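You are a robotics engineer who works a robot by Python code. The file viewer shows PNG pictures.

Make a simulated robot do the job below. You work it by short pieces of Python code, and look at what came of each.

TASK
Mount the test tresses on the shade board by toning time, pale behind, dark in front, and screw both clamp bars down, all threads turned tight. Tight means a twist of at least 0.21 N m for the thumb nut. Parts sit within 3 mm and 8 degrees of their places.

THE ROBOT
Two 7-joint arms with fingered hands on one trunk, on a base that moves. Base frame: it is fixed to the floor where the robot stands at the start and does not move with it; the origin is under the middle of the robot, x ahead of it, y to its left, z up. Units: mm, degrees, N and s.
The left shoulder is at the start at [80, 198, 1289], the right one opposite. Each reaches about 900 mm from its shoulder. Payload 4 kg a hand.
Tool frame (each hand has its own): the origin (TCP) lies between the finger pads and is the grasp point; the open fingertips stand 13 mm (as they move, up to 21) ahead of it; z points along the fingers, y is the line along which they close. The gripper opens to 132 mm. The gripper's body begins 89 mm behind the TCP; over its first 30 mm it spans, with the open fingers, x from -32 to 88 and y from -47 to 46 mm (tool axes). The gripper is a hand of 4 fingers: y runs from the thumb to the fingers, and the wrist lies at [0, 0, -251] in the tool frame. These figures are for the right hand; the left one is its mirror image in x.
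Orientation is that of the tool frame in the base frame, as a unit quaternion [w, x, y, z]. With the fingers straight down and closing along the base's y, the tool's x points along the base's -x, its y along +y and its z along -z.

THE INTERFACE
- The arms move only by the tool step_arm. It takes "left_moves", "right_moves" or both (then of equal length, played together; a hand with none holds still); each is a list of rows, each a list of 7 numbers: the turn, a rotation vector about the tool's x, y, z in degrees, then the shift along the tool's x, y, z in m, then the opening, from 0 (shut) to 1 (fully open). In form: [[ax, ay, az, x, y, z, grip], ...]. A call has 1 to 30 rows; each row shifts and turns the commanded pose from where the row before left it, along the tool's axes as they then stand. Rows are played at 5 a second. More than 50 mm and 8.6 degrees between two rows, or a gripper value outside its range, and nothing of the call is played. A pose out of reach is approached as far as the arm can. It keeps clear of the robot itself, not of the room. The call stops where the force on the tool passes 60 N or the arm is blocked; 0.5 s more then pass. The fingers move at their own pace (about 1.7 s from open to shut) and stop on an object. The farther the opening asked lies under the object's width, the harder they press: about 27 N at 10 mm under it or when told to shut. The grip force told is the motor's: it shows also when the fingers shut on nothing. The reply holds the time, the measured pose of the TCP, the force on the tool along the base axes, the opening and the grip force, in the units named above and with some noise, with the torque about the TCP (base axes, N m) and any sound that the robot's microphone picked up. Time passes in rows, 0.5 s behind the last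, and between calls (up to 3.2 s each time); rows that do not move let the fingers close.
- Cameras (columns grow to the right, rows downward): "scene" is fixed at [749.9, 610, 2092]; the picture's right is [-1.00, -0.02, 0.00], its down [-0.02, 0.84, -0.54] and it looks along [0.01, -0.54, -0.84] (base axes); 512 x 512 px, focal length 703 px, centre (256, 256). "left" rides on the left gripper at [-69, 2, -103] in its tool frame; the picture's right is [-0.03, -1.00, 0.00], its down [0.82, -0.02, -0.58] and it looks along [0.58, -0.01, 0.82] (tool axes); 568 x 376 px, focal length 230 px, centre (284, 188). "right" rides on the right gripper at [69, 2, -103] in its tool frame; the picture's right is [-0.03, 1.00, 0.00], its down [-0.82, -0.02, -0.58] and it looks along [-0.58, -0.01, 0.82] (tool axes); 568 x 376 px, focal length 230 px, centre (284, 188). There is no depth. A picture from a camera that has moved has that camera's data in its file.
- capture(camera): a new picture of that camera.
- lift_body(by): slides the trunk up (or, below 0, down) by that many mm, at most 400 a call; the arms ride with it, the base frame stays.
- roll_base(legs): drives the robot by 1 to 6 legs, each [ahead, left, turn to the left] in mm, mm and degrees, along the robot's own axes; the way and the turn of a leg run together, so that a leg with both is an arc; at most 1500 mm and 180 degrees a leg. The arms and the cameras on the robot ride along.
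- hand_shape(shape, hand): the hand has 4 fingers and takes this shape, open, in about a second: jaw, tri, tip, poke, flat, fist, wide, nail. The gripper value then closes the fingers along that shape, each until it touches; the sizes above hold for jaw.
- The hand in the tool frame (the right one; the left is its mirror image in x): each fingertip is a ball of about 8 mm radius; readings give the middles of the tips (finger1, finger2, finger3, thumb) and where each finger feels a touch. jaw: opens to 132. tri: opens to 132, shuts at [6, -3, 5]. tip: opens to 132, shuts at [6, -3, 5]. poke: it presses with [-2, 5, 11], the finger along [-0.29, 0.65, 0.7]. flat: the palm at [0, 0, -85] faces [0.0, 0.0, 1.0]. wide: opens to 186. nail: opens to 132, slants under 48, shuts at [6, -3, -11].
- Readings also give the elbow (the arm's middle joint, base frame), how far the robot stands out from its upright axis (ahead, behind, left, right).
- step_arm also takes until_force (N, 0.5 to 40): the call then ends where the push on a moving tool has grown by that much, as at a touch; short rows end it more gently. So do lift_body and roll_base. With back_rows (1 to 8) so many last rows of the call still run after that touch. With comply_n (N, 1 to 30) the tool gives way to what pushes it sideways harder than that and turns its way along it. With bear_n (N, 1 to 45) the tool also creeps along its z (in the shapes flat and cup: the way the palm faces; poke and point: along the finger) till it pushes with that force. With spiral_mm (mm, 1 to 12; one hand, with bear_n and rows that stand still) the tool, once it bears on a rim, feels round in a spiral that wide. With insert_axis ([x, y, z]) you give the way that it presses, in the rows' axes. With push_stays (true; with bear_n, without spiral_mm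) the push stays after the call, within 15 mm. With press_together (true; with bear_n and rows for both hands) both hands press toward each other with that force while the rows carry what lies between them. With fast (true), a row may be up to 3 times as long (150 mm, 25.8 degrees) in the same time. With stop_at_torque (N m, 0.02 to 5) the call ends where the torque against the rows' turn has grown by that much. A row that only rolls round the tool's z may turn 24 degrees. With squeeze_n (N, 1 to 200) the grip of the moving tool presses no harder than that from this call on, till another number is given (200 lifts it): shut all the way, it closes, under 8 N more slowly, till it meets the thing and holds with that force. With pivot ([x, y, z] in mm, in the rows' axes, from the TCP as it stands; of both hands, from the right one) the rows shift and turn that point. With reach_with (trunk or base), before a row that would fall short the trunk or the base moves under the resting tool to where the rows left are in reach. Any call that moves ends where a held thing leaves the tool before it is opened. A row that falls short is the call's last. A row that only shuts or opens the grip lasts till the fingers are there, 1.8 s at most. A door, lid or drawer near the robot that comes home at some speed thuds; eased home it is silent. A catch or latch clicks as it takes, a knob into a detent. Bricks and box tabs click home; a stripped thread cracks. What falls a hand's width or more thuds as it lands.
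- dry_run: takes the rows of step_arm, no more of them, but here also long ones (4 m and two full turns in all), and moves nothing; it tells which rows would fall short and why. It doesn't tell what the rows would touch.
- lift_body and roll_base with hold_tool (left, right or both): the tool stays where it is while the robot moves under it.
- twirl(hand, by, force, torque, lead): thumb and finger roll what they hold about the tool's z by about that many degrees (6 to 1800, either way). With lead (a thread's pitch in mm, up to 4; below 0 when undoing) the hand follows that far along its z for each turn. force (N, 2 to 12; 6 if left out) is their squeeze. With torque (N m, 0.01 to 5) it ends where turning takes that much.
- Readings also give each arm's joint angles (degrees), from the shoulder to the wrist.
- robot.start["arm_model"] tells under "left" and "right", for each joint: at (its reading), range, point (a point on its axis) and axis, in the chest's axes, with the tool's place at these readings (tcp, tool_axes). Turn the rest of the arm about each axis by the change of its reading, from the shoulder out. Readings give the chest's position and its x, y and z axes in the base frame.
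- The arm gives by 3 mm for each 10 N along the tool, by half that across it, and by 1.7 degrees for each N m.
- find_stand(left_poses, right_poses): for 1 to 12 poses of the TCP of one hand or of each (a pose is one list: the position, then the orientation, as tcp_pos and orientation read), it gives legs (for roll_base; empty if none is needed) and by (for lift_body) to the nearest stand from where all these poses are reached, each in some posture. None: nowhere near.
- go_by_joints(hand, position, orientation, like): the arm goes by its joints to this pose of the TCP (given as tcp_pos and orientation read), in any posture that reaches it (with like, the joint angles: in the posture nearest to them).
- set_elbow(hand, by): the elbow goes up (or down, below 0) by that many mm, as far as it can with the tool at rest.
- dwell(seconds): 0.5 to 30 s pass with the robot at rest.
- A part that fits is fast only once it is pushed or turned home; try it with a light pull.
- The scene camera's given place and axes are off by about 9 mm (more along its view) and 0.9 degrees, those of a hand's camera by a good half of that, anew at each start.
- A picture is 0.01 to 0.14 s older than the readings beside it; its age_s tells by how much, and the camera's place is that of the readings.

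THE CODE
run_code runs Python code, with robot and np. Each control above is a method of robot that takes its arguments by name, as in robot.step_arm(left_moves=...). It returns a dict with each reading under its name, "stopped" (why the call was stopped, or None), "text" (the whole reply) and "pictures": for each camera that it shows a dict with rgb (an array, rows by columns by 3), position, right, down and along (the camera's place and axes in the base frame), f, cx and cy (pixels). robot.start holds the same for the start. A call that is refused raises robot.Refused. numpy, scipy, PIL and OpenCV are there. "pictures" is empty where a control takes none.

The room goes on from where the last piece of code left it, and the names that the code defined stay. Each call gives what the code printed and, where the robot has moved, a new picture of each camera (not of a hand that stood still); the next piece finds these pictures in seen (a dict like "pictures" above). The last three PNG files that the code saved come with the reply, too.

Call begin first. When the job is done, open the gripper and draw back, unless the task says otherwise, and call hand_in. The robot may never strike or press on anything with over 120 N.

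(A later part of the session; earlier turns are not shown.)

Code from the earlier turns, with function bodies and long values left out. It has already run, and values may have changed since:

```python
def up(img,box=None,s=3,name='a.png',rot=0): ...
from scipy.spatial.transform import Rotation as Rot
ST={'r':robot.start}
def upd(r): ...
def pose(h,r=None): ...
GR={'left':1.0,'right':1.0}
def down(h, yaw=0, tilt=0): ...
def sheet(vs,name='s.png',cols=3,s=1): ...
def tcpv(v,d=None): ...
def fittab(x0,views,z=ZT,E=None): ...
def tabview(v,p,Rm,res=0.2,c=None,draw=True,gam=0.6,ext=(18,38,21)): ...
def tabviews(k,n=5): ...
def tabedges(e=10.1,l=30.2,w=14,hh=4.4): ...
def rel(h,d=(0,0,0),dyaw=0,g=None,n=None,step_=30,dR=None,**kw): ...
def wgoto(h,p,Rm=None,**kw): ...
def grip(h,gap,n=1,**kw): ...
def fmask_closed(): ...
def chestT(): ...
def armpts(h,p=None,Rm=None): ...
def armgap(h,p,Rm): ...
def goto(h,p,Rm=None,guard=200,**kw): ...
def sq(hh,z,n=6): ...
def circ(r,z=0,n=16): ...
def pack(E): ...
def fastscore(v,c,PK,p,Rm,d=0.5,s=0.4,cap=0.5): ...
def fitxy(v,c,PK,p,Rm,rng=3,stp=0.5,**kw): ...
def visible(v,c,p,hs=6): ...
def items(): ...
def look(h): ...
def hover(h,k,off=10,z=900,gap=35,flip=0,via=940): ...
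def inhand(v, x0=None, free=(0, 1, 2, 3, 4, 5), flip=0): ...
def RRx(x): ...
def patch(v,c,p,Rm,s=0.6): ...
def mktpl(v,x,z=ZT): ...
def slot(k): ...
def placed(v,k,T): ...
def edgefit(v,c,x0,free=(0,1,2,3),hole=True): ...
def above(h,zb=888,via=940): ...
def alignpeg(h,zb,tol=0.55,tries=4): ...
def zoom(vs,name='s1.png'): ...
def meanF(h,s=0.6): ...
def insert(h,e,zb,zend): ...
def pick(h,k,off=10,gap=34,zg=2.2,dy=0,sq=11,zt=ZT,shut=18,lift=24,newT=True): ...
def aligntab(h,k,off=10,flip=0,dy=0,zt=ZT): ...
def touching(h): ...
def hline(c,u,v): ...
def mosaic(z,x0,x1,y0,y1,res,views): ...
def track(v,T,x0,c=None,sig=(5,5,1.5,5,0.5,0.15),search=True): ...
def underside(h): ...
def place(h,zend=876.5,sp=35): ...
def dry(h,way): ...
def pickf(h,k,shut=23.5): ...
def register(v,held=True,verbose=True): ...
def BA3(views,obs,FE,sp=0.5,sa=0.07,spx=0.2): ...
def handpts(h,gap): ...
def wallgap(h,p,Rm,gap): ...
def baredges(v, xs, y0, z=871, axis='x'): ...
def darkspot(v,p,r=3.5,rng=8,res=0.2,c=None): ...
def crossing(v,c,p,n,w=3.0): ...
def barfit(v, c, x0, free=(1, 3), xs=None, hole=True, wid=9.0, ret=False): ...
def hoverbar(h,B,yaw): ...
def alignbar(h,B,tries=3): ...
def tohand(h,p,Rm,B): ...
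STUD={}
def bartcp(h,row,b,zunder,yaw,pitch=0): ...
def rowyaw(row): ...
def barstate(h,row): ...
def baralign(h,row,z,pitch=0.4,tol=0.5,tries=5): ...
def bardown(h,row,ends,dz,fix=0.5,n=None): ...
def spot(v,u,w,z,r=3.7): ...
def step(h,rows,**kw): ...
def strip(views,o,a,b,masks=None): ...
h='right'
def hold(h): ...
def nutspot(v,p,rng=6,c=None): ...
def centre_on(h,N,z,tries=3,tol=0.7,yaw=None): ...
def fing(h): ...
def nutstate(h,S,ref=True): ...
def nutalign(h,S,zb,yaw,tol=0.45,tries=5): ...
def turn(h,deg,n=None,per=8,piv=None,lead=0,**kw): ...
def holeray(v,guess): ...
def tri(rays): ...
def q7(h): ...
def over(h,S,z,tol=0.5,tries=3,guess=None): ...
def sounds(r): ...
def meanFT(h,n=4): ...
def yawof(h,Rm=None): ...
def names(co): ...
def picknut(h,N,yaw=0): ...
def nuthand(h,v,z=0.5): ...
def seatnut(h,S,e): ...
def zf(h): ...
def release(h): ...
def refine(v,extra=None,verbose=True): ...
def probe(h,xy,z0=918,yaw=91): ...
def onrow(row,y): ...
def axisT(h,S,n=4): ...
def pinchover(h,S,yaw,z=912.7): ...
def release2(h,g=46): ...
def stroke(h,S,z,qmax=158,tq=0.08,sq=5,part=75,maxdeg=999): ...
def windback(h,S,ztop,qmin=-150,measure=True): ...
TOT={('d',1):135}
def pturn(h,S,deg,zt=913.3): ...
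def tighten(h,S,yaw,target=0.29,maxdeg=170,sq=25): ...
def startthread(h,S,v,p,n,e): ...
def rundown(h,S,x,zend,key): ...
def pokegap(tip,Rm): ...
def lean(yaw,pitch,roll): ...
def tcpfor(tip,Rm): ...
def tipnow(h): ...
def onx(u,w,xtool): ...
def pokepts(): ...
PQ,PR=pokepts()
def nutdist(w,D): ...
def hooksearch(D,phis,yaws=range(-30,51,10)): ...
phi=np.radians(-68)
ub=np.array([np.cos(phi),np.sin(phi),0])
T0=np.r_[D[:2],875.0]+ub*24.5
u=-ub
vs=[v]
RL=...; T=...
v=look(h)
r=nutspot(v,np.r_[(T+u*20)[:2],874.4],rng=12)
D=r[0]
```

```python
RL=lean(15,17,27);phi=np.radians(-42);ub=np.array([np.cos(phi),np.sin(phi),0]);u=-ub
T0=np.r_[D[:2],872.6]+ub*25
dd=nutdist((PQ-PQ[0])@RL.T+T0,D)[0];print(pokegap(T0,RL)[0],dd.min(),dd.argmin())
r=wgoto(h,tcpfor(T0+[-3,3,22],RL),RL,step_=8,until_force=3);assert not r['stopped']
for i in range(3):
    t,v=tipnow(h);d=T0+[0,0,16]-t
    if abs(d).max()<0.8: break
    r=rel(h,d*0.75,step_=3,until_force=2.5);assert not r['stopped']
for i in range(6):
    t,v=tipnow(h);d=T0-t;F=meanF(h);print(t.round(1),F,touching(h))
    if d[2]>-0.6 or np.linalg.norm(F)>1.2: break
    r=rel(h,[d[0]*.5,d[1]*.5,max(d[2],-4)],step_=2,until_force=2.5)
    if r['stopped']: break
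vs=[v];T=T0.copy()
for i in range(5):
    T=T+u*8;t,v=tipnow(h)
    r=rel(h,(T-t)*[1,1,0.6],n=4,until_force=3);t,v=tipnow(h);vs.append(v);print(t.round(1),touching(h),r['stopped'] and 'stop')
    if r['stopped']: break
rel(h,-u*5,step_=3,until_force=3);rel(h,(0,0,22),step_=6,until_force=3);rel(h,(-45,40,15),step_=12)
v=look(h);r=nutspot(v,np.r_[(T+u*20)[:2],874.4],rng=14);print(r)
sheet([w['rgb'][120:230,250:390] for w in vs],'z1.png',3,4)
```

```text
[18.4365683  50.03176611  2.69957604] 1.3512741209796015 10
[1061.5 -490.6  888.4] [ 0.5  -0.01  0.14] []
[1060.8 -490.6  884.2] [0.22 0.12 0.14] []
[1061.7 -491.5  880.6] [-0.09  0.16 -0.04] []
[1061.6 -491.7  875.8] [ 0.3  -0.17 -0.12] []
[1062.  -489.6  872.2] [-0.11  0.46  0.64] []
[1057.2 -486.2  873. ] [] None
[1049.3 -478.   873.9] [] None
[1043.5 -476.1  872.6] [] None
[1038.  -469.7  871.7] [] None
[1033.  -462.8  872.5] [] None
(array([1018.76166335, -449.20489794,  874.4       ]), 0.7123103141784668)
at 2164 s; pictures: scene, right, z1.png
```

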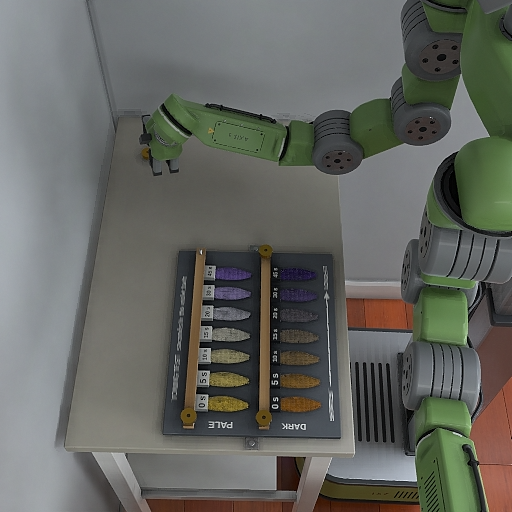

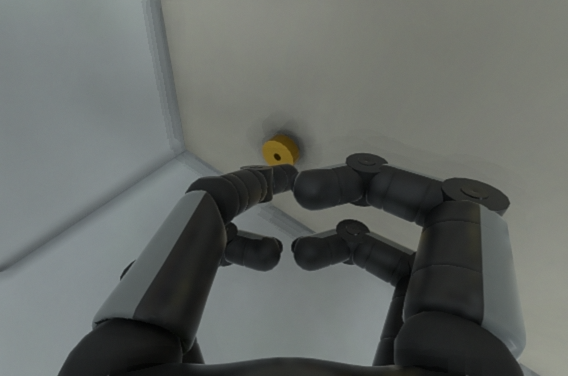

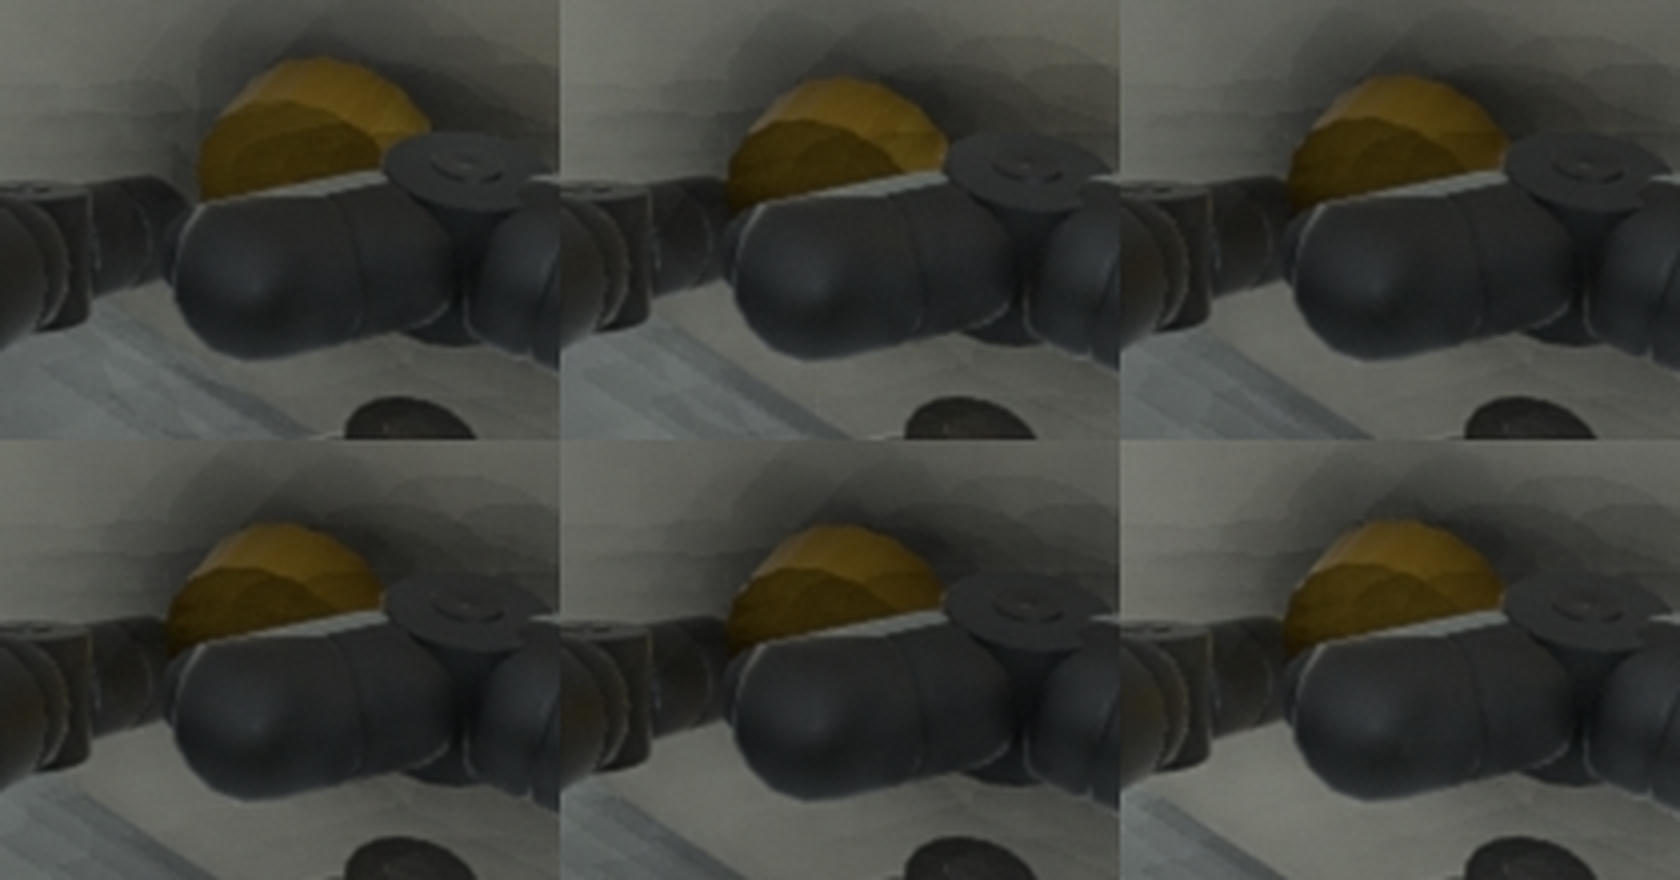

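```python
N=r[0].copy()
wgoto(h,[950,-380,945],down(h,-10),step_=20)
r=robot.hand_shape(shape='tip',hand=h);upd(r);GR[h]=1.0
grip(h,26,3)
print(wallgap(h,np.r_[N[:2],874],down(h,-30),26))
wgoto(h,[N[0]-30,N[1]+10,915],down(h,-30),step_=20)
v=look(h);print(nutspot(v,N))
r=wgoto(h,[N[0]-1,N[1],897],down(h,-30),step_=6,until_force=4);assert not r['stopped']
n=picknut(h,N,yaw=-30)
```

```text
(25, 59, np.float64(860.5))
(array([1018.39344664, -450.24119307,  874.4       ]), 0.6899864077568054)
 nut [1017.9 -449.3  874.4] move [-0.91 -0.39 -6.27]
 nut [1017.3 -450.3  874.4] move [-0.14 -0.49  0.46]
 nut [1017.4 -450.1  874.4] move [  0.09  -0.26 -10.64]
 nut [1018.3 -450.2  874.4] move [-0.45  0.24 -0.08]
STOPPED stopped in row 6 (right hand): the force on the tool changed by as much as was asked; the commanded pose now lies on the row's line, as far along as the tool got
touch [1020.1 -449.1  874.9]
[-0.43684406 -0.57394714  0.5       ]
 gap 0.0 F 4.7 tips [[17.3, 7.7, 5.1], [-18.6, 7.1, 4.7], [-18.4, -5.8, 3.4], [19.4, -4.2, 5.1]] touch [None, [-13.4, 4.2, 5.1], [-14.6, -2.9, 3.6], [15.6, -1.1, 4.7]] z 875.0
[0.20313721 0.02881889 0.5       ]
[0.01, 0.09, -0.64]
[0.22113209 0.0067976  0.5       ]
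 gap 0.0 F 5.1 tips [[17.3, 7.7, 5.1], [-18.6, 7.1, 4.7], [-18.4, -5.8, 3.4], [19.4, -4.2, 5.1]] touch [None, [-14.0, 3.9, 4.3], [-15.2, -3.2, 4.2], [16.8, -1.0, 5.6]] z 881.4
at 2185 s; pictures: scene, right, z1.png
```

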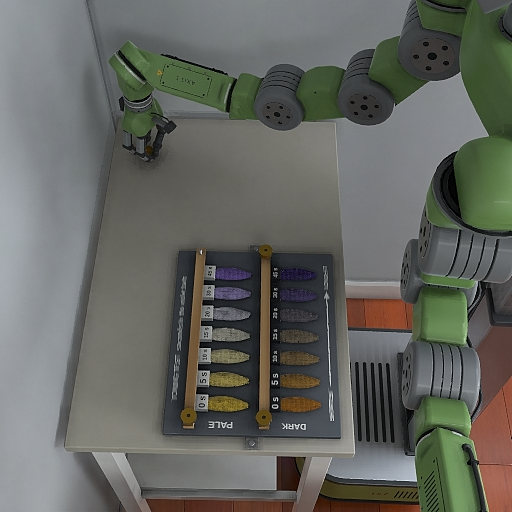

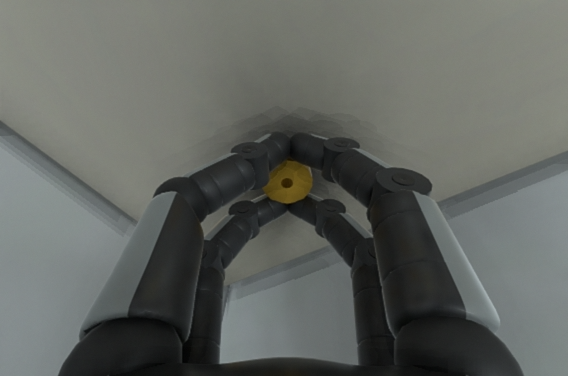

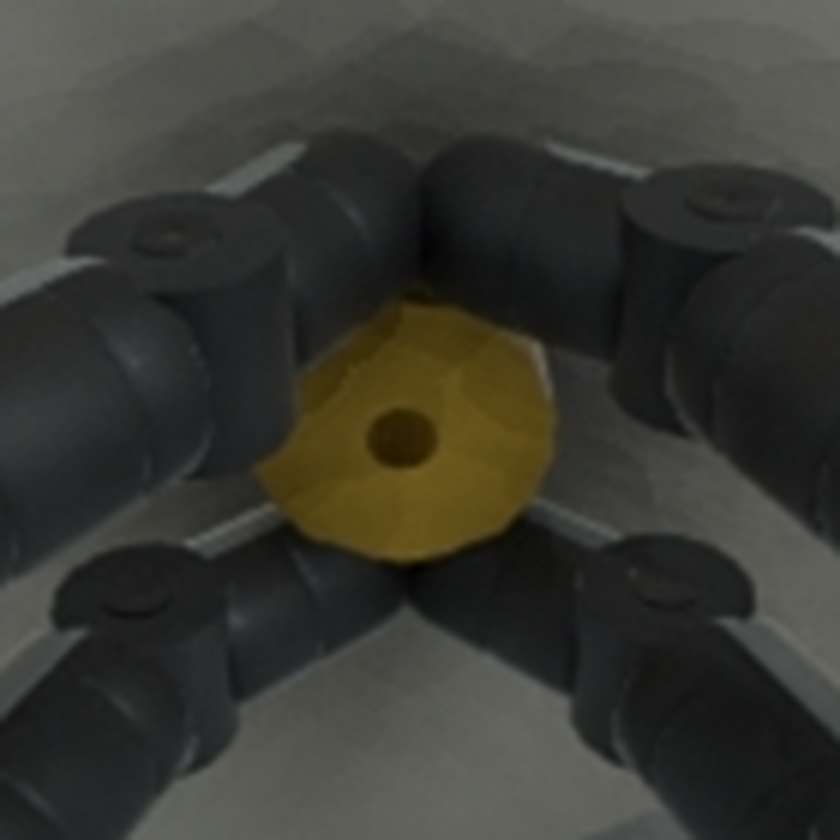

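```python
S=STUD['p',-1]
rel(h,(-15,5,5),step_=8)
wgoto(h,[940,-380,890],down(h,20),step_=15)
wgoto(h,[885,-275,890],down(h,90),step_=15)
v=look(h);n1=nuthand(h,v);print(n1);fing(h)
assert n1 is not None and np.linalg.norm(n1-n)<1.2
rel(h,(0,0,44),step_=9)
wgoto(h,[S[0],S[1],933],down(h,100),step_=15)
v,p,Rm,n,e=nutalign(h,S,912,100)
print(ST['r']['right_joint angles'])
```

```text
[ 0.18792706 -0.00455971  0.5       ]
 gap 0.0 F 4.8 tips [[17.3, 7.7, 5.1], [-18.6, 7.1, 4.7], [-18.4, -5.8, 3.4], [19.4, -4.2, 5.1]] touch [None, [-13.6, 3.6, 5.3], [-14.6, -3.0, 3.7], [16.2, -0.9, 4.3]] z 890.3
  nut in hand [ 0.17 -0.01  0.5 ] err [ -0.27  -0.22 917.54] d [-0.11 -0.8  -0.09] F [-1.0, -0.3, -0.9] T [0.02, 0.01, 0.0] touch [0, 1, 1, 1] q7 -44.9
  nut in hand [ 0.17 -0.01  0.5 ] err [ -0.09  -0.88 913.46] d [-1.03 -0.65 -0.14] F [-0.5, 0.3, 0.0] T [-0.03, -0.01, 0.03] touch [0, 1, 1, 1] q7 -44.2
  nut in hand [ 0.17 -0.    0.5 ] err [  0.88  -0.02 911.73] d [-0.98 -0.85 -0.29] F [0.9, -0.2, -1.8] T [0.01, 0.0, 0.01] touch [0, 1, 1, 1] q7 -43.8
  nut in hand [ 0.17 -0.    0.5 ] err [ -0.12  -0.01 912.18] d [-1.55 -0.14 -0.03] F [-0.1, 0.9, -0.8] T [-0.04, 0.01, 0.0] touch [0, 1, 1, 1] q7 -43.9
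[-20.4, -12.7, 65.7, 56.3, 125.6, 140.6, -43.9]
at 2197 s; pictures: scene, right
```

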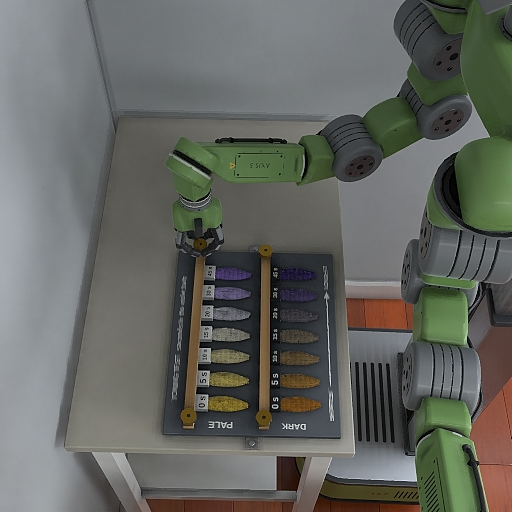

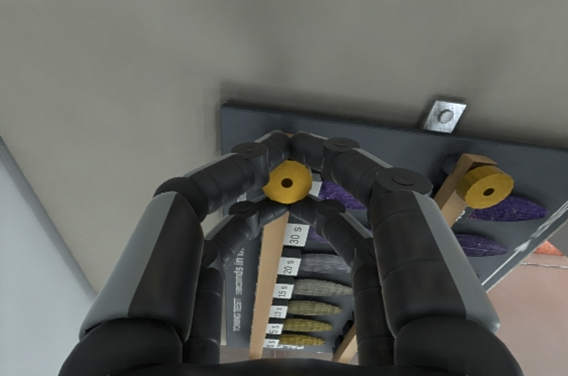

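```python
v,p,Rm,n,e=seatnut(h,S,e)
tot,e=startthread(h,S,v,p,n,e)
```

```text
nut in hand [ 0.17 -0.    0.5 ] err [ -0.25  -0.35 911.74] d [-1.29 -0.75 -0.38] F [-0.5, -0.2, -1.0] T [0.0, 0.05, 0.0] touch [0, 1, 1, 1] q7 -43.9
[ 0.17  0.24 -0.27] None
  nut in hand [ 0.17 -0.    0.5 ] err [ -0.18  -0.62 910.64] d [-0.59 -0.47 -0.21] F [-0.2, 0.0, -0.3] T [-0.03, 0.03, 0.01] touch [0, 1, 1, 1] q7 -43.7
[-0.16 -0.12 -0.77] None
  nut in hand [0.16 0.   0.5 ] err [  0.23  -0.34 908.44] d [-1.14 -0.12  0.1 ] F [-0.3, -0.3, -1.1] T [0.02, 0.01, 0.0] touch [0, 1, 1, 1] q7 -43.4
[ 0.11  0.04 -0.31] None
  nut in hand [ 0.17 -0.    0.5 ] err [  0.14  -0.41 907.35] d [-0.77  0.46  0.44] F [0.3, 0.7, -0.6] T [0.01, 0.03, -0.02] touch [0, 1, 1, 1] q7 -43.3
[ 0.16  0.17 -0.68] None
  nut in hand [ 0.16 -0.    0.5 ] err [  0.15  -0.51 905.73] d [-0.56 -0.84  0.09] F [0.4, 1.4, -0.6] T [0.04, 0.02, -0.01] touch [0, 1, 1, 1] q7 -43.1
[-0.11  0.57 -0.73] None
  nut in hand [0.2  0.03 0.5 ] err [  0.75  -0.82 903.89] d [-0.99 -1.42 -0.27] F [-1.6, 0.5, -0.3] T [0.0, 0.03, -0.03] touch [0, 1, 1, 0] q7 -42.8
[-1.34  0.77 -0.28] None
  nut in hand [0.04 0.08 0.5 ] err [  0.52  -0.23 901.9 ] d [-1.36 -0.21  0.27] F [-1.1, 1.3, -0.3] T [0.03, 0.04, 0.0] touch [0, 1, 1, 1] q7 -42.5
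[-0.8   1.24 -0.57] None
STOPPED stopped in row 1 (right hand): the force on the tool changed by as much as was asked; the commanded pose now lies on the row's line, as far along as the tool got
  nut in hand [0.01 0.   0.5 ] err [  0.16   0.04 900.77] d [-0.78 -1.07 -0.07] F [-0.7, 1.2, -1.4] T [0.01, 0.0, 0.02] touch [0, 1, 1, 0] q7 -42.3
[-0.93  1.03 -2.  ] touch
None False [ 874.6 -170.9  913.2] [-0.3, -0.8, 1.9] [-0.01, 0.01, 0.04]
  nut in hand [ 0.48 -0.04  0.5 ] err [  0.6    1.27 899.08] d [-0.36  0.06  0.05] F [0.2, -0.2, 0.5] T [-0.04, 0.03, 0.02] touch [1, 1, 1, 0] q7 -1.0
 gap 0.0 F 5.8 tips [[17.3, 7.7, 5.1], [-18.7, 5.4, 3.8], [-17.7, -4.5, 3.6], [18.6, -3.8, 5.3]] touch [[16.6, 3.8, 5.0], [-12.6, 4.9, 4.4], [-13.6, -3.1, 4.1], None] z 913.1
[-0.02 -0.42  1.6 ]
at 2214 s; pictures: scene, right, z1.png
```

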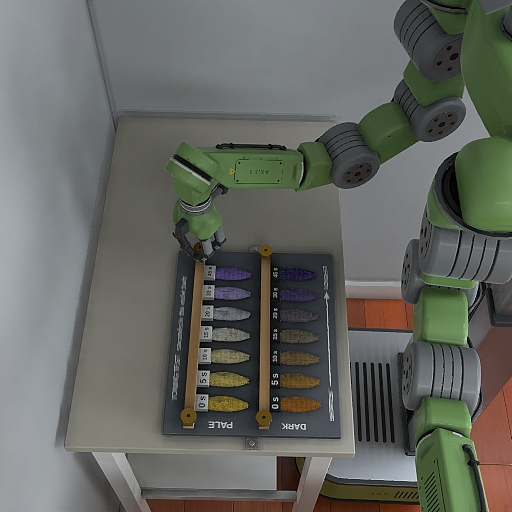

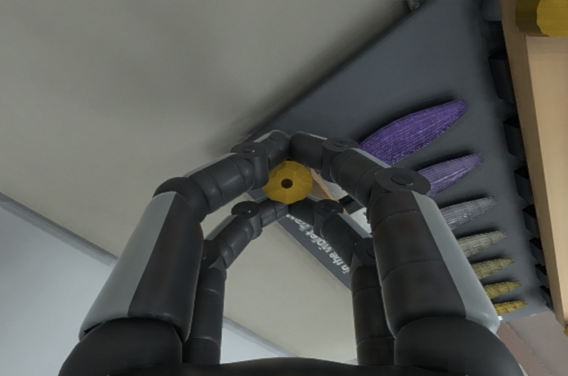

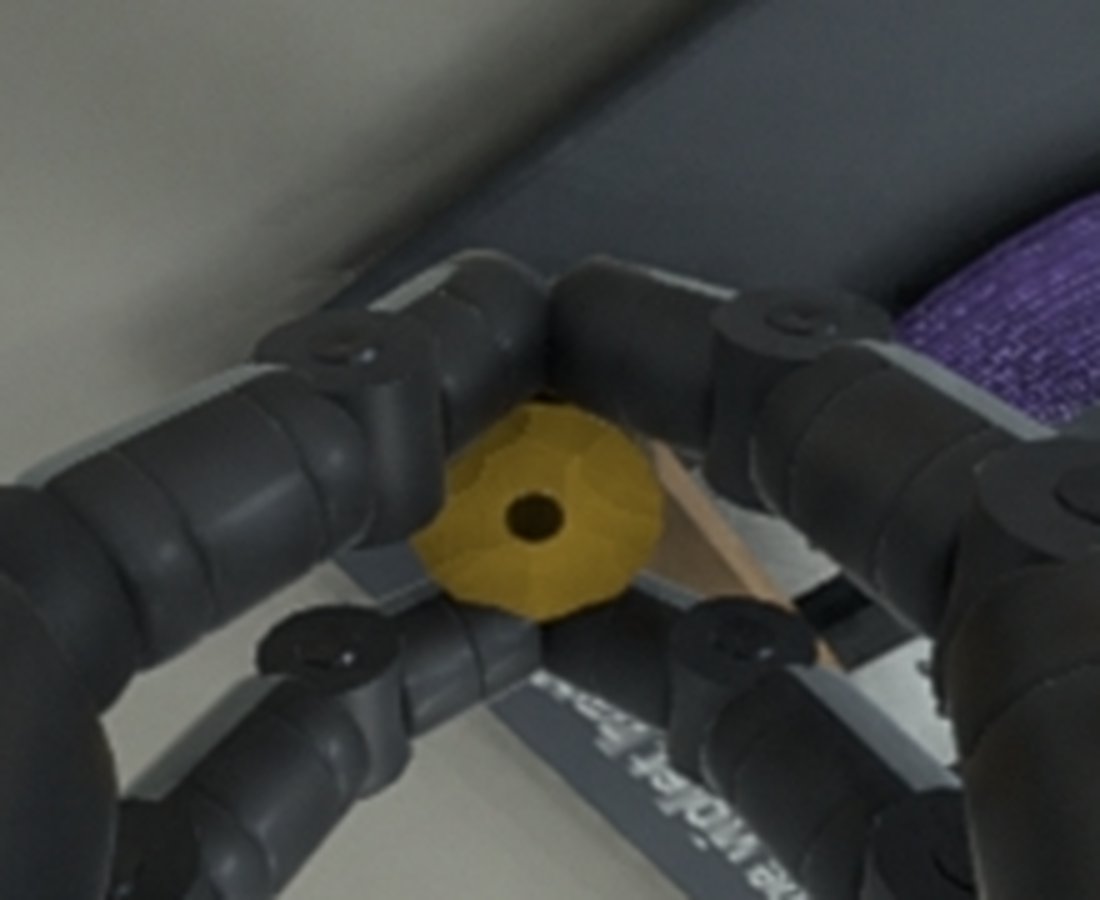

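```python
r=turn(h,100,per=12.5,stop_at_torque=0.1);print(r['stopped'],zf(h),r['right_wrist_force'],r['right_ft_torque'])
TOT['p',-1]=tot+100
release(h);x=windback(h,S,914)
x=rundown(h,S,x,911.05,('p',-1));print(TOT)
done,why=stroke(h,S,913.3,part=20,maxdeg=260);TOT['p',-1]+=done
print(why,done,meanFT(h))
```

```text
None 912.4670186743484 [-0.7, 0.4, 1.9] [0.04, -0.03, 0.04]
 nut top [ 871.69 -170.37  914.34] [0.06 0.1  0.07 0.04] yaw -151.0 q7 -144.2
   None 74 z913.7 Fz1.4 T0.05 n4 | 150 z913.3 Fz-0.3 T0.04 n3 | 225 z913.1 Fz0.5 T0.05 n3 | 300 z913.2 Fz0.5 T0.04 n4 | 321 z913.5 Fz-1.6 T0.00 n4
 nut top [ 871.62 -170.38  913.45] [0.05 0.05 0.08 0.04] yaw -152.0 q7 -142.0
   None 75 z912.9 Fz0.5 T0.04 n4 | 149 z912.8 Fz0.0 T0.01 n2 | 224 z912.5 Fz0.2 T0.02 n2 | 300 z912.8 Fz-2.7 T0.02 n3 | 322 z913.0 Fz-3.4 T0.02 n3
 nut top [ 871.61 -170.43  912.49] [0.09 0.05 0.17 0.04] yaw -153.0 q7 -142.8
   None 74 z913.8 Fz0.5 T0.05 n3 | 150 z913.0 Fz-0.2 T0.00 n3 | 224 z913.2 Fz0.8 T-0.02 n3 | 299 z913.1 Fz0.5 T0.03 n3 | 320 z913.0 Fz-0.5 T-0.01 n3
 nut top [ 871.67 -170.39  911.76] [0.07 0.17 0.12 0.19] yaw -154.0 q7 -142.9
   None 75 z913.8 Fz-3.4 T0.03 n2 | 150 z913.5 Fz0.0 T0.04 n3 | 225 z912.5 Fz0.6 T0.06 n3 | 257 z912.5 Fz-0.3 T0.03 n4
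 nut top [ 871.67 -170.34  911.08] [0.05 0.37 0.27 0.08] yaw -153.0 q7 -143.9
{('d', 1): np.float64(1515.0733124935887), ('p', 1): np.float64(1248.5344198314654), ('p', -1): np.float64(1367.1157355449132)}
   torque 19 z913.2 Fz0.9 T0.04 n4 | 40 z913.2 Fz-0.4 T0.02 n3 | 59 z913.3 Fz1.1 T0.03 n3 | 79 z913.1 Fz0.3 T0.01 n3 | 99 z912.3 Fz-1.3 T0.05 n3 | 119 z914.0 Fz-1.8 T0.05 n3 | 139 z914.0 Fz-3.2 T0.09 n4 | 159 z913.8 Fz-0.4 T0.11 n4 | (mean T 0.100)
torque 159.6483723865722 (array([ 0.32,  0.45, -1.05]), array([ 0.012, -0.012,  0.11 ]))
at 2330 s; pictures: scene, right
```

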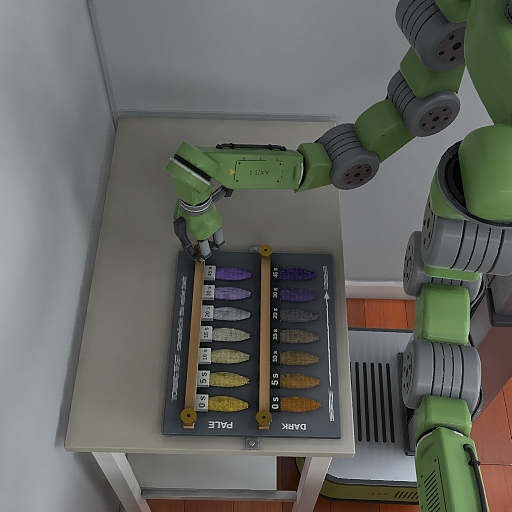

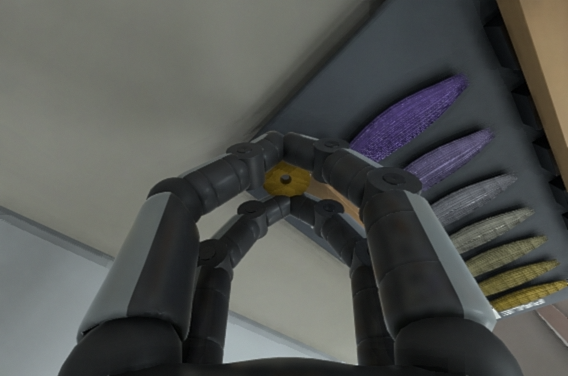

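```python
release(h);rel(h,(0,0,30),step_=10,until_force=4)
wgoto(h,[900,-120,945],down(h,100),step_=30)
def trunk_to(z):
    c=ST['r']['chest position'][2];by=z-c
    if by<0:
        rel(h,(0,0,-by),step_=25)
    c=ST['r']['chest position'][2];by=z-c
    assert pose(h)[0][2]+by>925 and pose('left')[0][2]+by>935,(pose(h)[0],pose('left')[0],by)
    r=robot.lift_body(by=by);upd(r);print(r['stopped'],r['chest position'],r['right_tcp_pos'],r['left_tcp_pos'])
print(ST['r']['chest position'],pose('left')[0])
trunk_to(1292)
S=STUD['p',1]
print(dry(h,[(np.r_[880,50,945],down(h,150)),(np.r_[S,936],down(h,170)),(np.r_[S,913],down(h,170))]))
```

```text
[402.8, -119.5, 1369.0] [ 519.5  493.6 1043.1]
None [402.0, -119.0, 1294.1] [902.0, -120.6, 947.1] [519.7, 493.3, 968.9]
5 every row is in reach
None
at 2339 s; pictures: scene, right, left
```

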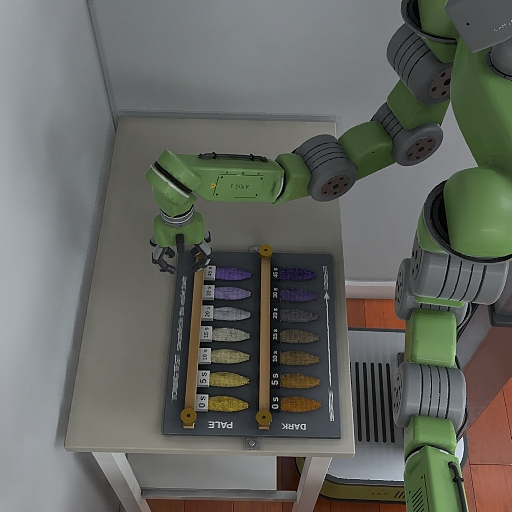

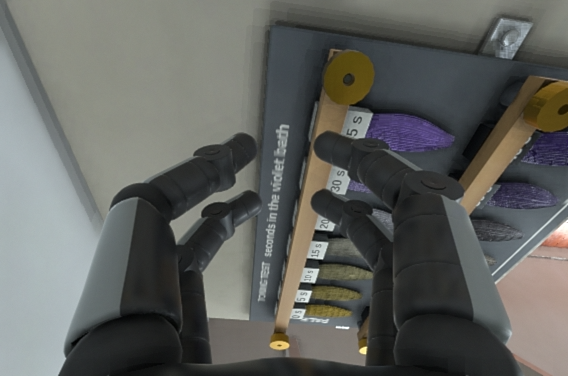

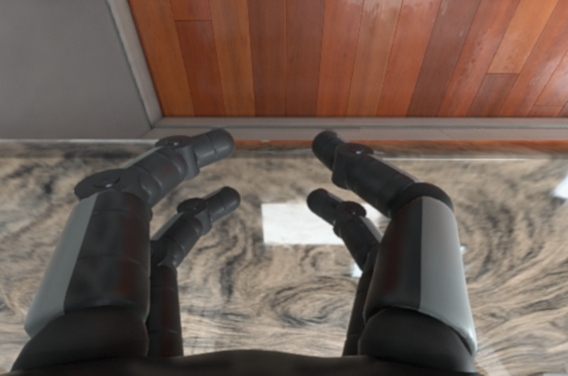

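```python
wgoto(h,[880,50,945],down(h,150),step_=30)
wgoto(h,[S[0],S[1],936],down(h,175),step_=25)
over(h,S,926);x=windback(h,S,911)
done,why=stroke(h,S,913.3,part=20,maxdeg=280);TOT['p',1]+=done
print(why,done,meanFT(h))
release(h);rel(h,(0,0,24),step_=8,until_force=4)
if why=='torque':
    turn(h,-(q7(h)+140),per=18);print(yawof(h),q7(h))
    log=tighten(h,S,round(float(yawof(h))),target=0.29,maxdeg=130)
    v=look(h);up(v['rgb'],(180,60,400,240),5,'z1.png')
```

```text
nut top [864.09 179.28 910.9 ] [0.34 0.37 0.96 0.53] yaw -104.0 q7 -150.4
   torque 19 z913.0 Fz0.3 T0.07 n3 | 39 z912.8 Fz-0.5 T0.05 n3 | 59 z912.7 Fz0.7 T0.03 n3 | 79 z912.9 Fz-1.1 T0.03 n3 | 99 z912.8 Fz-2.4 T0.08 n2 | 119 z912.9 Fz-3.4 T0.06 n3 | 139 z912.9 Fz-3.1 T0.08 n3 | 159 z913.0 Fz-3.4 T0.03 n3 | 179 z912.8 Fz-4.7 T0.05 n4 | 199 z913.0 Fz-5.8 T0.10 n4 | (mean T 0.090)
torque 199.6348132119956 (array([ 0.35,  1.1 , -5.32]), array([-0.   ,  0.008,  0.078]))
-122.10284775573615 -135.1
over [-0.2  -0.1   0.41] nut in hand [-18.2  -1.1  -2.5] q7 -134.9 z 913.2 []
 gap 15.3 F 10.9 tips [[18.1, 18.1, 5.4], [-18.4, 4.8, 4.4], [-17.9, -3.5, 4.0], [17.4, -19.9, 4.7]] touch [[18.9, 13.2, 4.7], None, None, [18.8, -14.3, 4.8]] z 911.3
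 start -0.037 [-0.6 -1.4  0.1]
 yaw -133.8 Taxis 0.073 Tz 0.107 F [-1.5  1.1  0.2] z 912.1 grip 24.4 [18.5, 12.7, 4.9] [18.0, -13.9, 5.1] [] None
 yaw -145.7 Taxis 0.115 Tz 0.127 F [-1.1  0.1 -1.8] z 912.3 grip 25.1 [19.7, 13.4, 4.2] [18.1, -14.1, 5.7] [] None
 yaw -157.9 Taxis 0.115 Tz 0.153 F [-1.7  1.6 -3.2] z 913.3 grip 25.5 [18.3, 12.8, 4.8] [17.5, -14.2, 5.7] [] None
 yaw -169.7 Taxis 0.135 Tz 0.163 F [-2.2  1.2 -2.8] z 912.7 grip 25.4 [19.3, 12.9, 5.3] [17.7, -13.6, 4.8] [] None
 yaw 178.3 Taxis 0.154 Tz 0.14 F [-2.2 -0.7 -3.3] z 912.5 grip 25.1 [17.7, 12.3, 4.3] [18.4, -13.7, 5.2] [] None
 yaw 166.6 Taxis 0.174 Tz 0.15 F [-1.1 -1.1 -5.1] z 913.2 grip 24.3 [18.2, 13.9, 5.0] [18.9, -14.1, 5.4] [] None
 yaw 158.3 Taxis 0.191 Tz 0.177 F [-1.8 -0.1 -5.4] z 913.2 grip 25.3 [17.2, 12.8, 4.8] [18.0, -13.9, 5.2] [] None
 yaw 150.2 Taxis 0.18 Tz 0.153 F [-1.2 -1.  -5.9] z 913.3 grip 24.9 [17.8, 13.5, 5.2] [18.0, -13.6, 5.0] [] None
 yaw 142.3 Taxis 0.243 Tz 0.177 F [-2.2 -3.  -5.3] z 914.2 grip 25.0 [18.0, 13.6, 4.1] [17.9, -14.4, 4.9] [] None
 yaw 134.5 Taxis 0.24 Tz 0.18 F [-2.9 -1.8 -2.9] z 913.9 grip 25.0 [18.3, 14.6, 4.4] [19.3, -13.1, 5.0] [] None
 yaw 126.3 Taxis 0.247 Tz 0.187 F [-2.9 -1.8 -3.3] z 913.6 grip 25.0 [18.0, 14.5, 5.2] [19.5, -13.0, 5.3] [] None
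 yaw 118.3 Taxis 0.254 Tz 0.18 F [-3.6 -2.  -3.3] z 913.7 grip 24.5 [17.6, 14.3, 5.2] [19.1, -13.3, 5.4] [] None
 yaw 113.2 Taxis 0.282 Tz 0.2 F [-3.8 -2.6 -0.9] z 912.4 grip 24.7 [17.8, 14.3, 4.8] [18.7, -13.0, 5.4] [] None
 yaw 108.4 Taxis 0.296 Tz 0.24 F [-2.3 -3.1 -2.5] z 914.4 grip 25.4 [17.8, 14.6, 4.8] [19.4, -12.7, 5.5] [] None
 turned 129 final 0.312
at 2428 s; pictures: scene, right, z1.png
```

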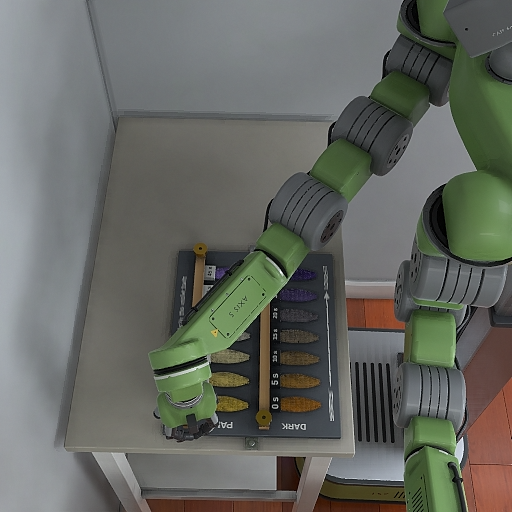

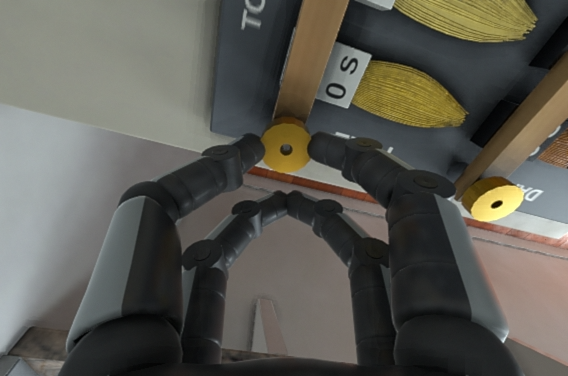

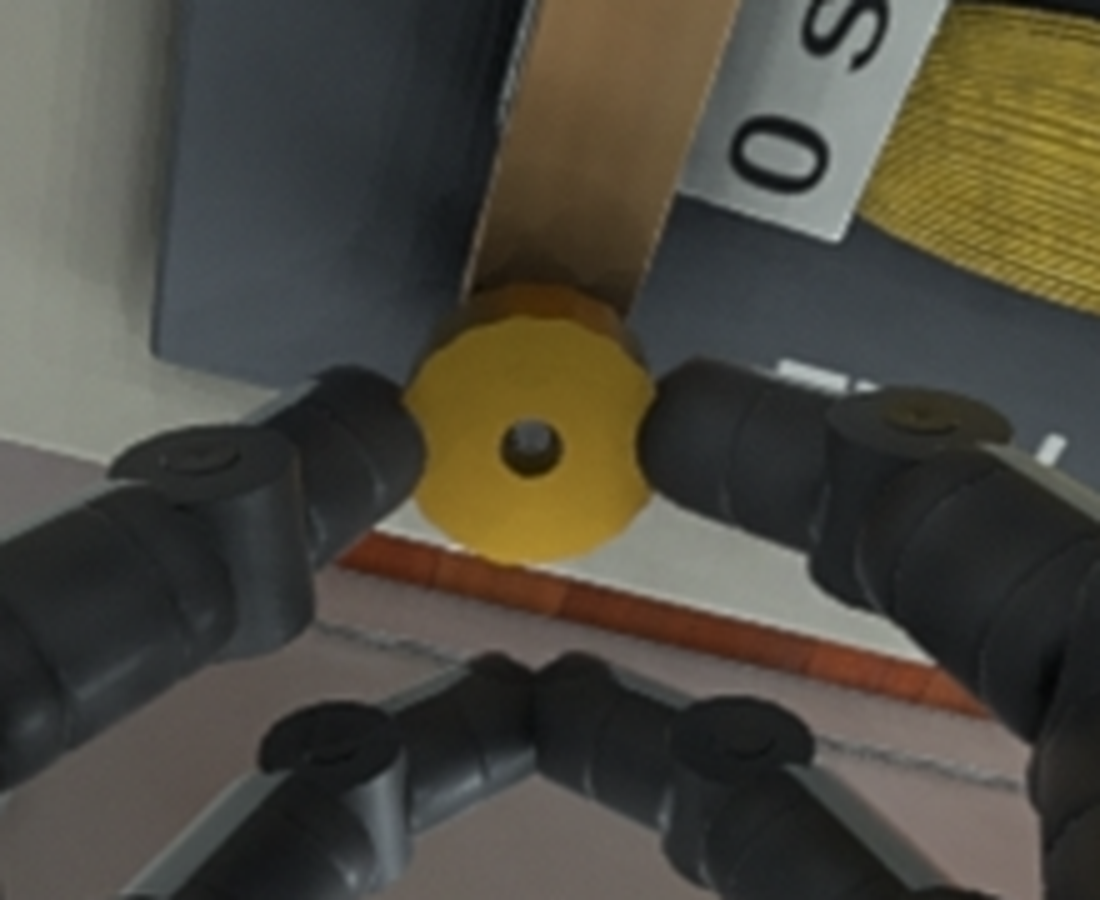

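```python
release2(h);assert not touching(h)
rel(h,(-4,-6,26),step_=9,until_force=4)
wgoto(h,[870,0,942],down(h,120),g=40/132,step_=30)
S=STUD['p',-1]
r=wgoto(h,[865,-140,940],down(h,130),step_=30);print(r['short'],ST['r']['right_joint angles'],ST['r']['chest position'])
log=tighten(h,S,130,target=0.295,maxdeg=190)
v=look(h);up(v['rgb'],(180,60,400,240),5,'z1.png')
```

```text
[] [ 0.23  0.07 -0.01]
False [-24.7, -12.5, 77.0, 48.9, 118.6, 149.6, -76.6] [402.4, -119.1, 1308.3]
over [ 0.46 -0.47  0.46] nut in hand [-18.1  -0.9  -2.4] q7 -75.5 z 913.4 []
 gap 15.6 F 25.2 tips [[17.0, 18.3, 3.7], [-17.7, 6.2, 3.7], [-17.9, -3.1, 4.4], [18.0, -18.2, 3.9]] touch [[18.7, 13.5, 4.2], None, None, [18.4, -14.5, 5.1]] z 913.4
 start 0.017 [1.4 1.4 0.1]
 yaw 118.8 Taxis 0.272 Tz 0.313 F [2.4 0.4 0. ] z 912.3 grip 24.4 [17.9, 14.0, 4.1] [18.4, -13.9, 4.8] [] None
 yaw 113.9 Taxis 0.255 Tz 0.32 F [ 3.3  1.4 -1.6] z 912.0 grip 24.6 [18.4, 13.4, 4.0] [19.9, -14.2, 4.5] [] None
 yaw 109.0 Taxis 0.254 Tz 0.31 F [ 3.1  0.7 -3.8] z 913.7 grip 24.8 [18.1, 12.6, 4.3] [19.0, -13.8, 4.9] [] None
 yaw 104.0 Taxis 0.28 Tz 0.337 F [ 2.9  1.3 -2.3] z 912.3 grip 24.8 [18.5, 12.9, 3.6] [19.2, -14.0, 4.2] [] None
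 yaw 98.9 Taxis 0.31 Tz 0.367 F [ 2.8  2.8 -4.3] z 912.5 grip 24.6 [18.2, 13.4, 3.8] [19.0, -14.5, 4.4] [] None
 turned 32 final 0.298
at 2468 s; pictures: scene, right, z1.png
```

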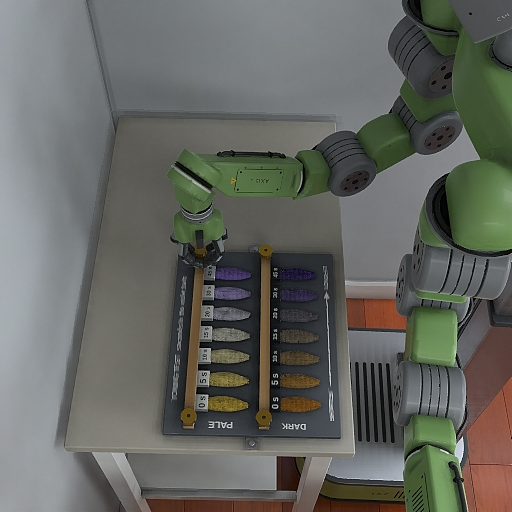

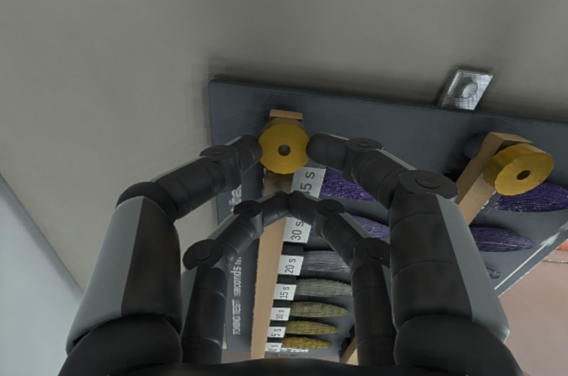

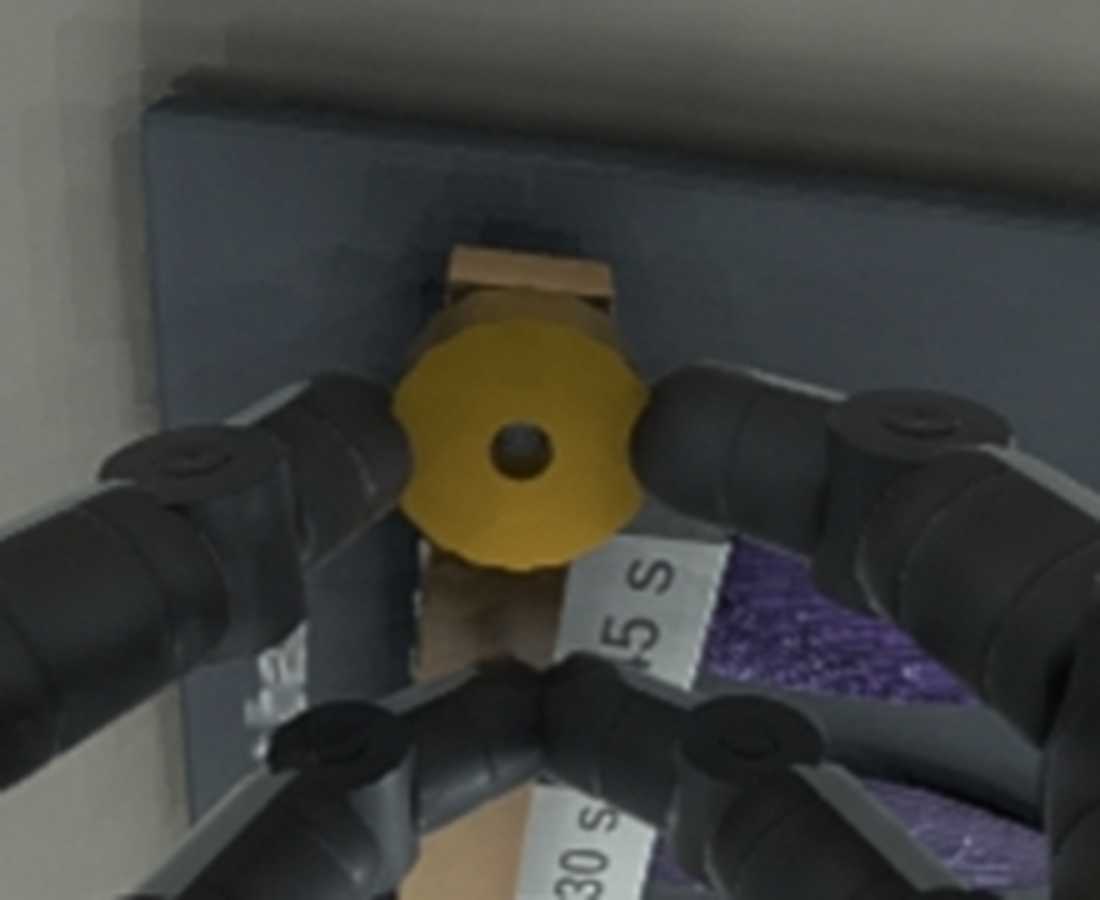

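```python
release2(h);assert not touching(h)
rel(h,(0,0,26),step_=9,until_force=4)
wgoto(h,[860,20,942],down(h,150),g=40/132,step_=30)
r=wgoto(h,[845,150,940],down(h,178),step_=30);print(r['short'],ST['r']['right_joint angles'],ST['r']['chest position'])
turn(h,-30,per=15)
S=STUD['p',1];log=tighten(h,S,-152,target=0.28,maxdeg=60)
release2(h);assert not touching(h)
rel(h,(-4,-6,26),step_=9,until_force=4)
S=STUD['d',1]
print(armgap(h,np.r_[S+[-18,0],925],down(h,150)))
wgoto(h,[780,165,942],down(h,150),g=40/132,step_=30)
log=tighten(h,S,150,target=0.28,maxdeg=60)
release2(h);assert not touching(h)
rel(h,(0,0,26),step_=9,until_force=4)
```

```text
[] [-0.09 -0.16  0.03]
False [-51.7, 42.5, 32.7, 24.4, 136.8, 123.9, -79.4] [401.6, -117.9, 1308.1]
over [-0.12 -0.15  0.31] nut in hand [-17.9   0.4  -2.6] q7 -103.5 z 913.0 []
 gap 15.2 F 25.2 tips [[17.8, 18.4, 3.6], [-19.5, 3.9, 3.9], [-18.1, -4.7, 2.8], [19.3, -17.2, 4.5]] touch [[19.1, 14.6, 3.4], None, None, [19.5, -14.0, 5.4]] z 912.8
 start -0.011 [-0.6  2.2  0. ]
STOPPED stopped in row 2 (right hand): the torque grew by the amount asked; the commanded pose is now the measured one
 yaw -162.8 Taxis 0.259 Tz 0.283 F [ 1.8  2.  -0.6] z 912.9 grip 25.1 [19.2, 14.7, 3.6] [17.6, -13.0, 4.9] [] stopped in row 2 (right hand): the torque grew by 
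 yaw -167.5 Taxis 0.326 Tz 0.347 F [ 0.9  1.4 -0.3] z 912.0 grip 25.3 [17.7, 14.7, 3.8] [17.7, -12.5, 5.3] [] None
 turned 16 final 0.34
[] [-0.08  0.18  0.04]
156.84483533696763
Traceback (most recent call last):
  File "code157", line 7, in tighten
    v=pinchover(h,S,yaw,z=913.2)
  File "code148", line 10, in pinchover
    wgoto(h,[tg[0],tg[1],936],down(h,yaw),g=40/132,step_=25)
    ~~~~~^^^^^^^^^^^^^^^^^^^^^^^^^^^^^^^^^^^^^^^^^^^^^^^^^^^
  File "code25", line 12, in wgoto
    def wgoto(h,p,Rm=None,**kw): return goto(h,np.array(p,float)-NOM[h]['b'],Rm,**kw)
                                        ~~~~^^^^^^^^^^^^^^^^^^^^^^^^^^^^^^^^^^^^^^^^^
  File "code27", line 20, in goto
    if g<guard and g<g0: raise RuntimeError('arms too near: %.0f'%g)
                         ^^^^^^^^^^^^^^^^^^^^^^^^^^^^^^^^^^^^^^^^^^^
RuntimeError: arms too near: 155
at 2506 s; pictures: scene, right
```

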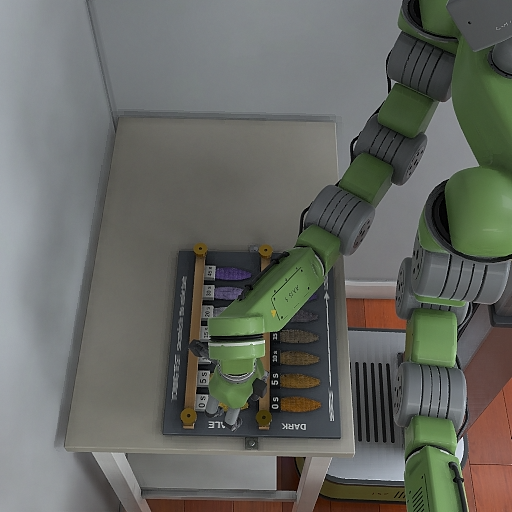

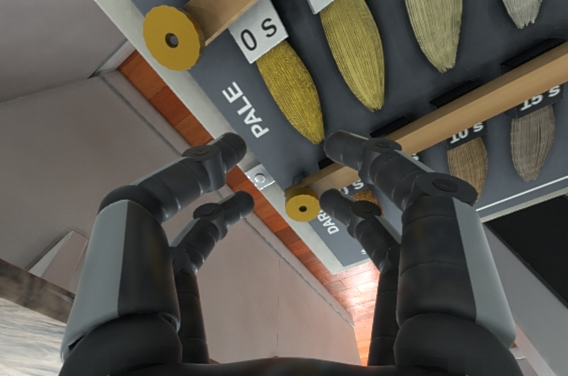

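```python
r=robot.lift_body(by=65);upd(r);print(r['chest position'],r['right_tcp_pos'],r['left_tcp_pos'])
wgoto(h,[780,165,945],down(h,150),step_=25)
print(armgap(h,np.r_[S+[-16,9],925],down(h,150)))
log=tighten(h,S,150,target=0.28,maxdeg=60)
release2(h);assert not touching(h)
rel(h,(0,0,26),step_=9,until_force=4)
wgoto(h,[790,-100,945],down(h,60),g=40/132,step_=30)
S=STUD['d',-1];log=tighten(h,S,20,target=0.28,maxdeg=60)
release2(h);assert not touching(h)
rel(h,(0,0,26),step_=9,until_force=4)
```

```text
[402.3, -117.9, 1359.3] [781.0, 164.4, 1007.8] [520.6, 492.1, 1032.1]
162.68103850610086
over [ 0.09 -0.12  0.26] nut in hand [-17.   -0.6  -2.6] q7 -37.3 z 912.8 []
 gap 15.1 F 13.2 tips [[17.8, 18.3, 4.8], [-17.7, 4.3, 5.4], [-18.4, -6.1, 4.6], [18.9, -19.2, 4.9]] touch [[17.5, 13.9, 4.8], None, None, [16.5, -13.8, 4.5]] z 912.4
 start 0.025 [ 1.7 -0.8  0.4]
 yaw 138.3 Taxis 0.154 Tz 0.137 F [ 0.9 -2.1  0.6] z 912.2 grip 24.6 [19.2, 14.3, 5.1] [18.3, -13.2, 5.4] [] None
 yaw 126.5 Taxis 0.286 Tz 0.27 F [-0.4 -0.9 -0.5] z 911.8 grip 25.1 [18.3, 14.1, 5.4] [17.9, -13.2, 5.0] [] None
 turned 23 final 0.289
[] [-0.4  -0.37  0.39]
over [-0.1   0.25 -0.37] nut in hand [-17.7   0.6  -3.3] q7 38.9 z 913.9 []
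 gap 15.2 F 25.1 tips [[18.1, 18.5, 5.7], [-18.1, 5.1, 4.2], [-17.6, -4.6, 3.9], [18.1, -16.9, 3.9]] touch [[19.3, 14.3, 4.7], None, None, [18.2, -12.8, 3.8]] z 913.2
 start 0.001 [-0.3  0.5  0. ]
STOPPED stopped in row 2 (right hand): the torque grew by the amount asked; the commanded pose is now the measured one
 yaw 8.8 Taxis 0.278 Tz 0.293 F [ 0.  -0.8 -0.2] z 912.7 grip 24.8 [18.4, 14.8, 4.7] [17.9, -13.3, 4.3] [] stopped in row 2 (right hand): the torque grew by 
 yaw 4.1 Taxis 0.326 Tz 0.317 F [0.5 0.6 0.1] z 912.8 grip 24.9 [18.1, 14.6, 5.0] [18.4, -13.3, 3.6] [] None
 turned 16 final 0.34
[] [-0.16 -0.18 -0.11]
at 2561 s; pictures: scene, right, left
```

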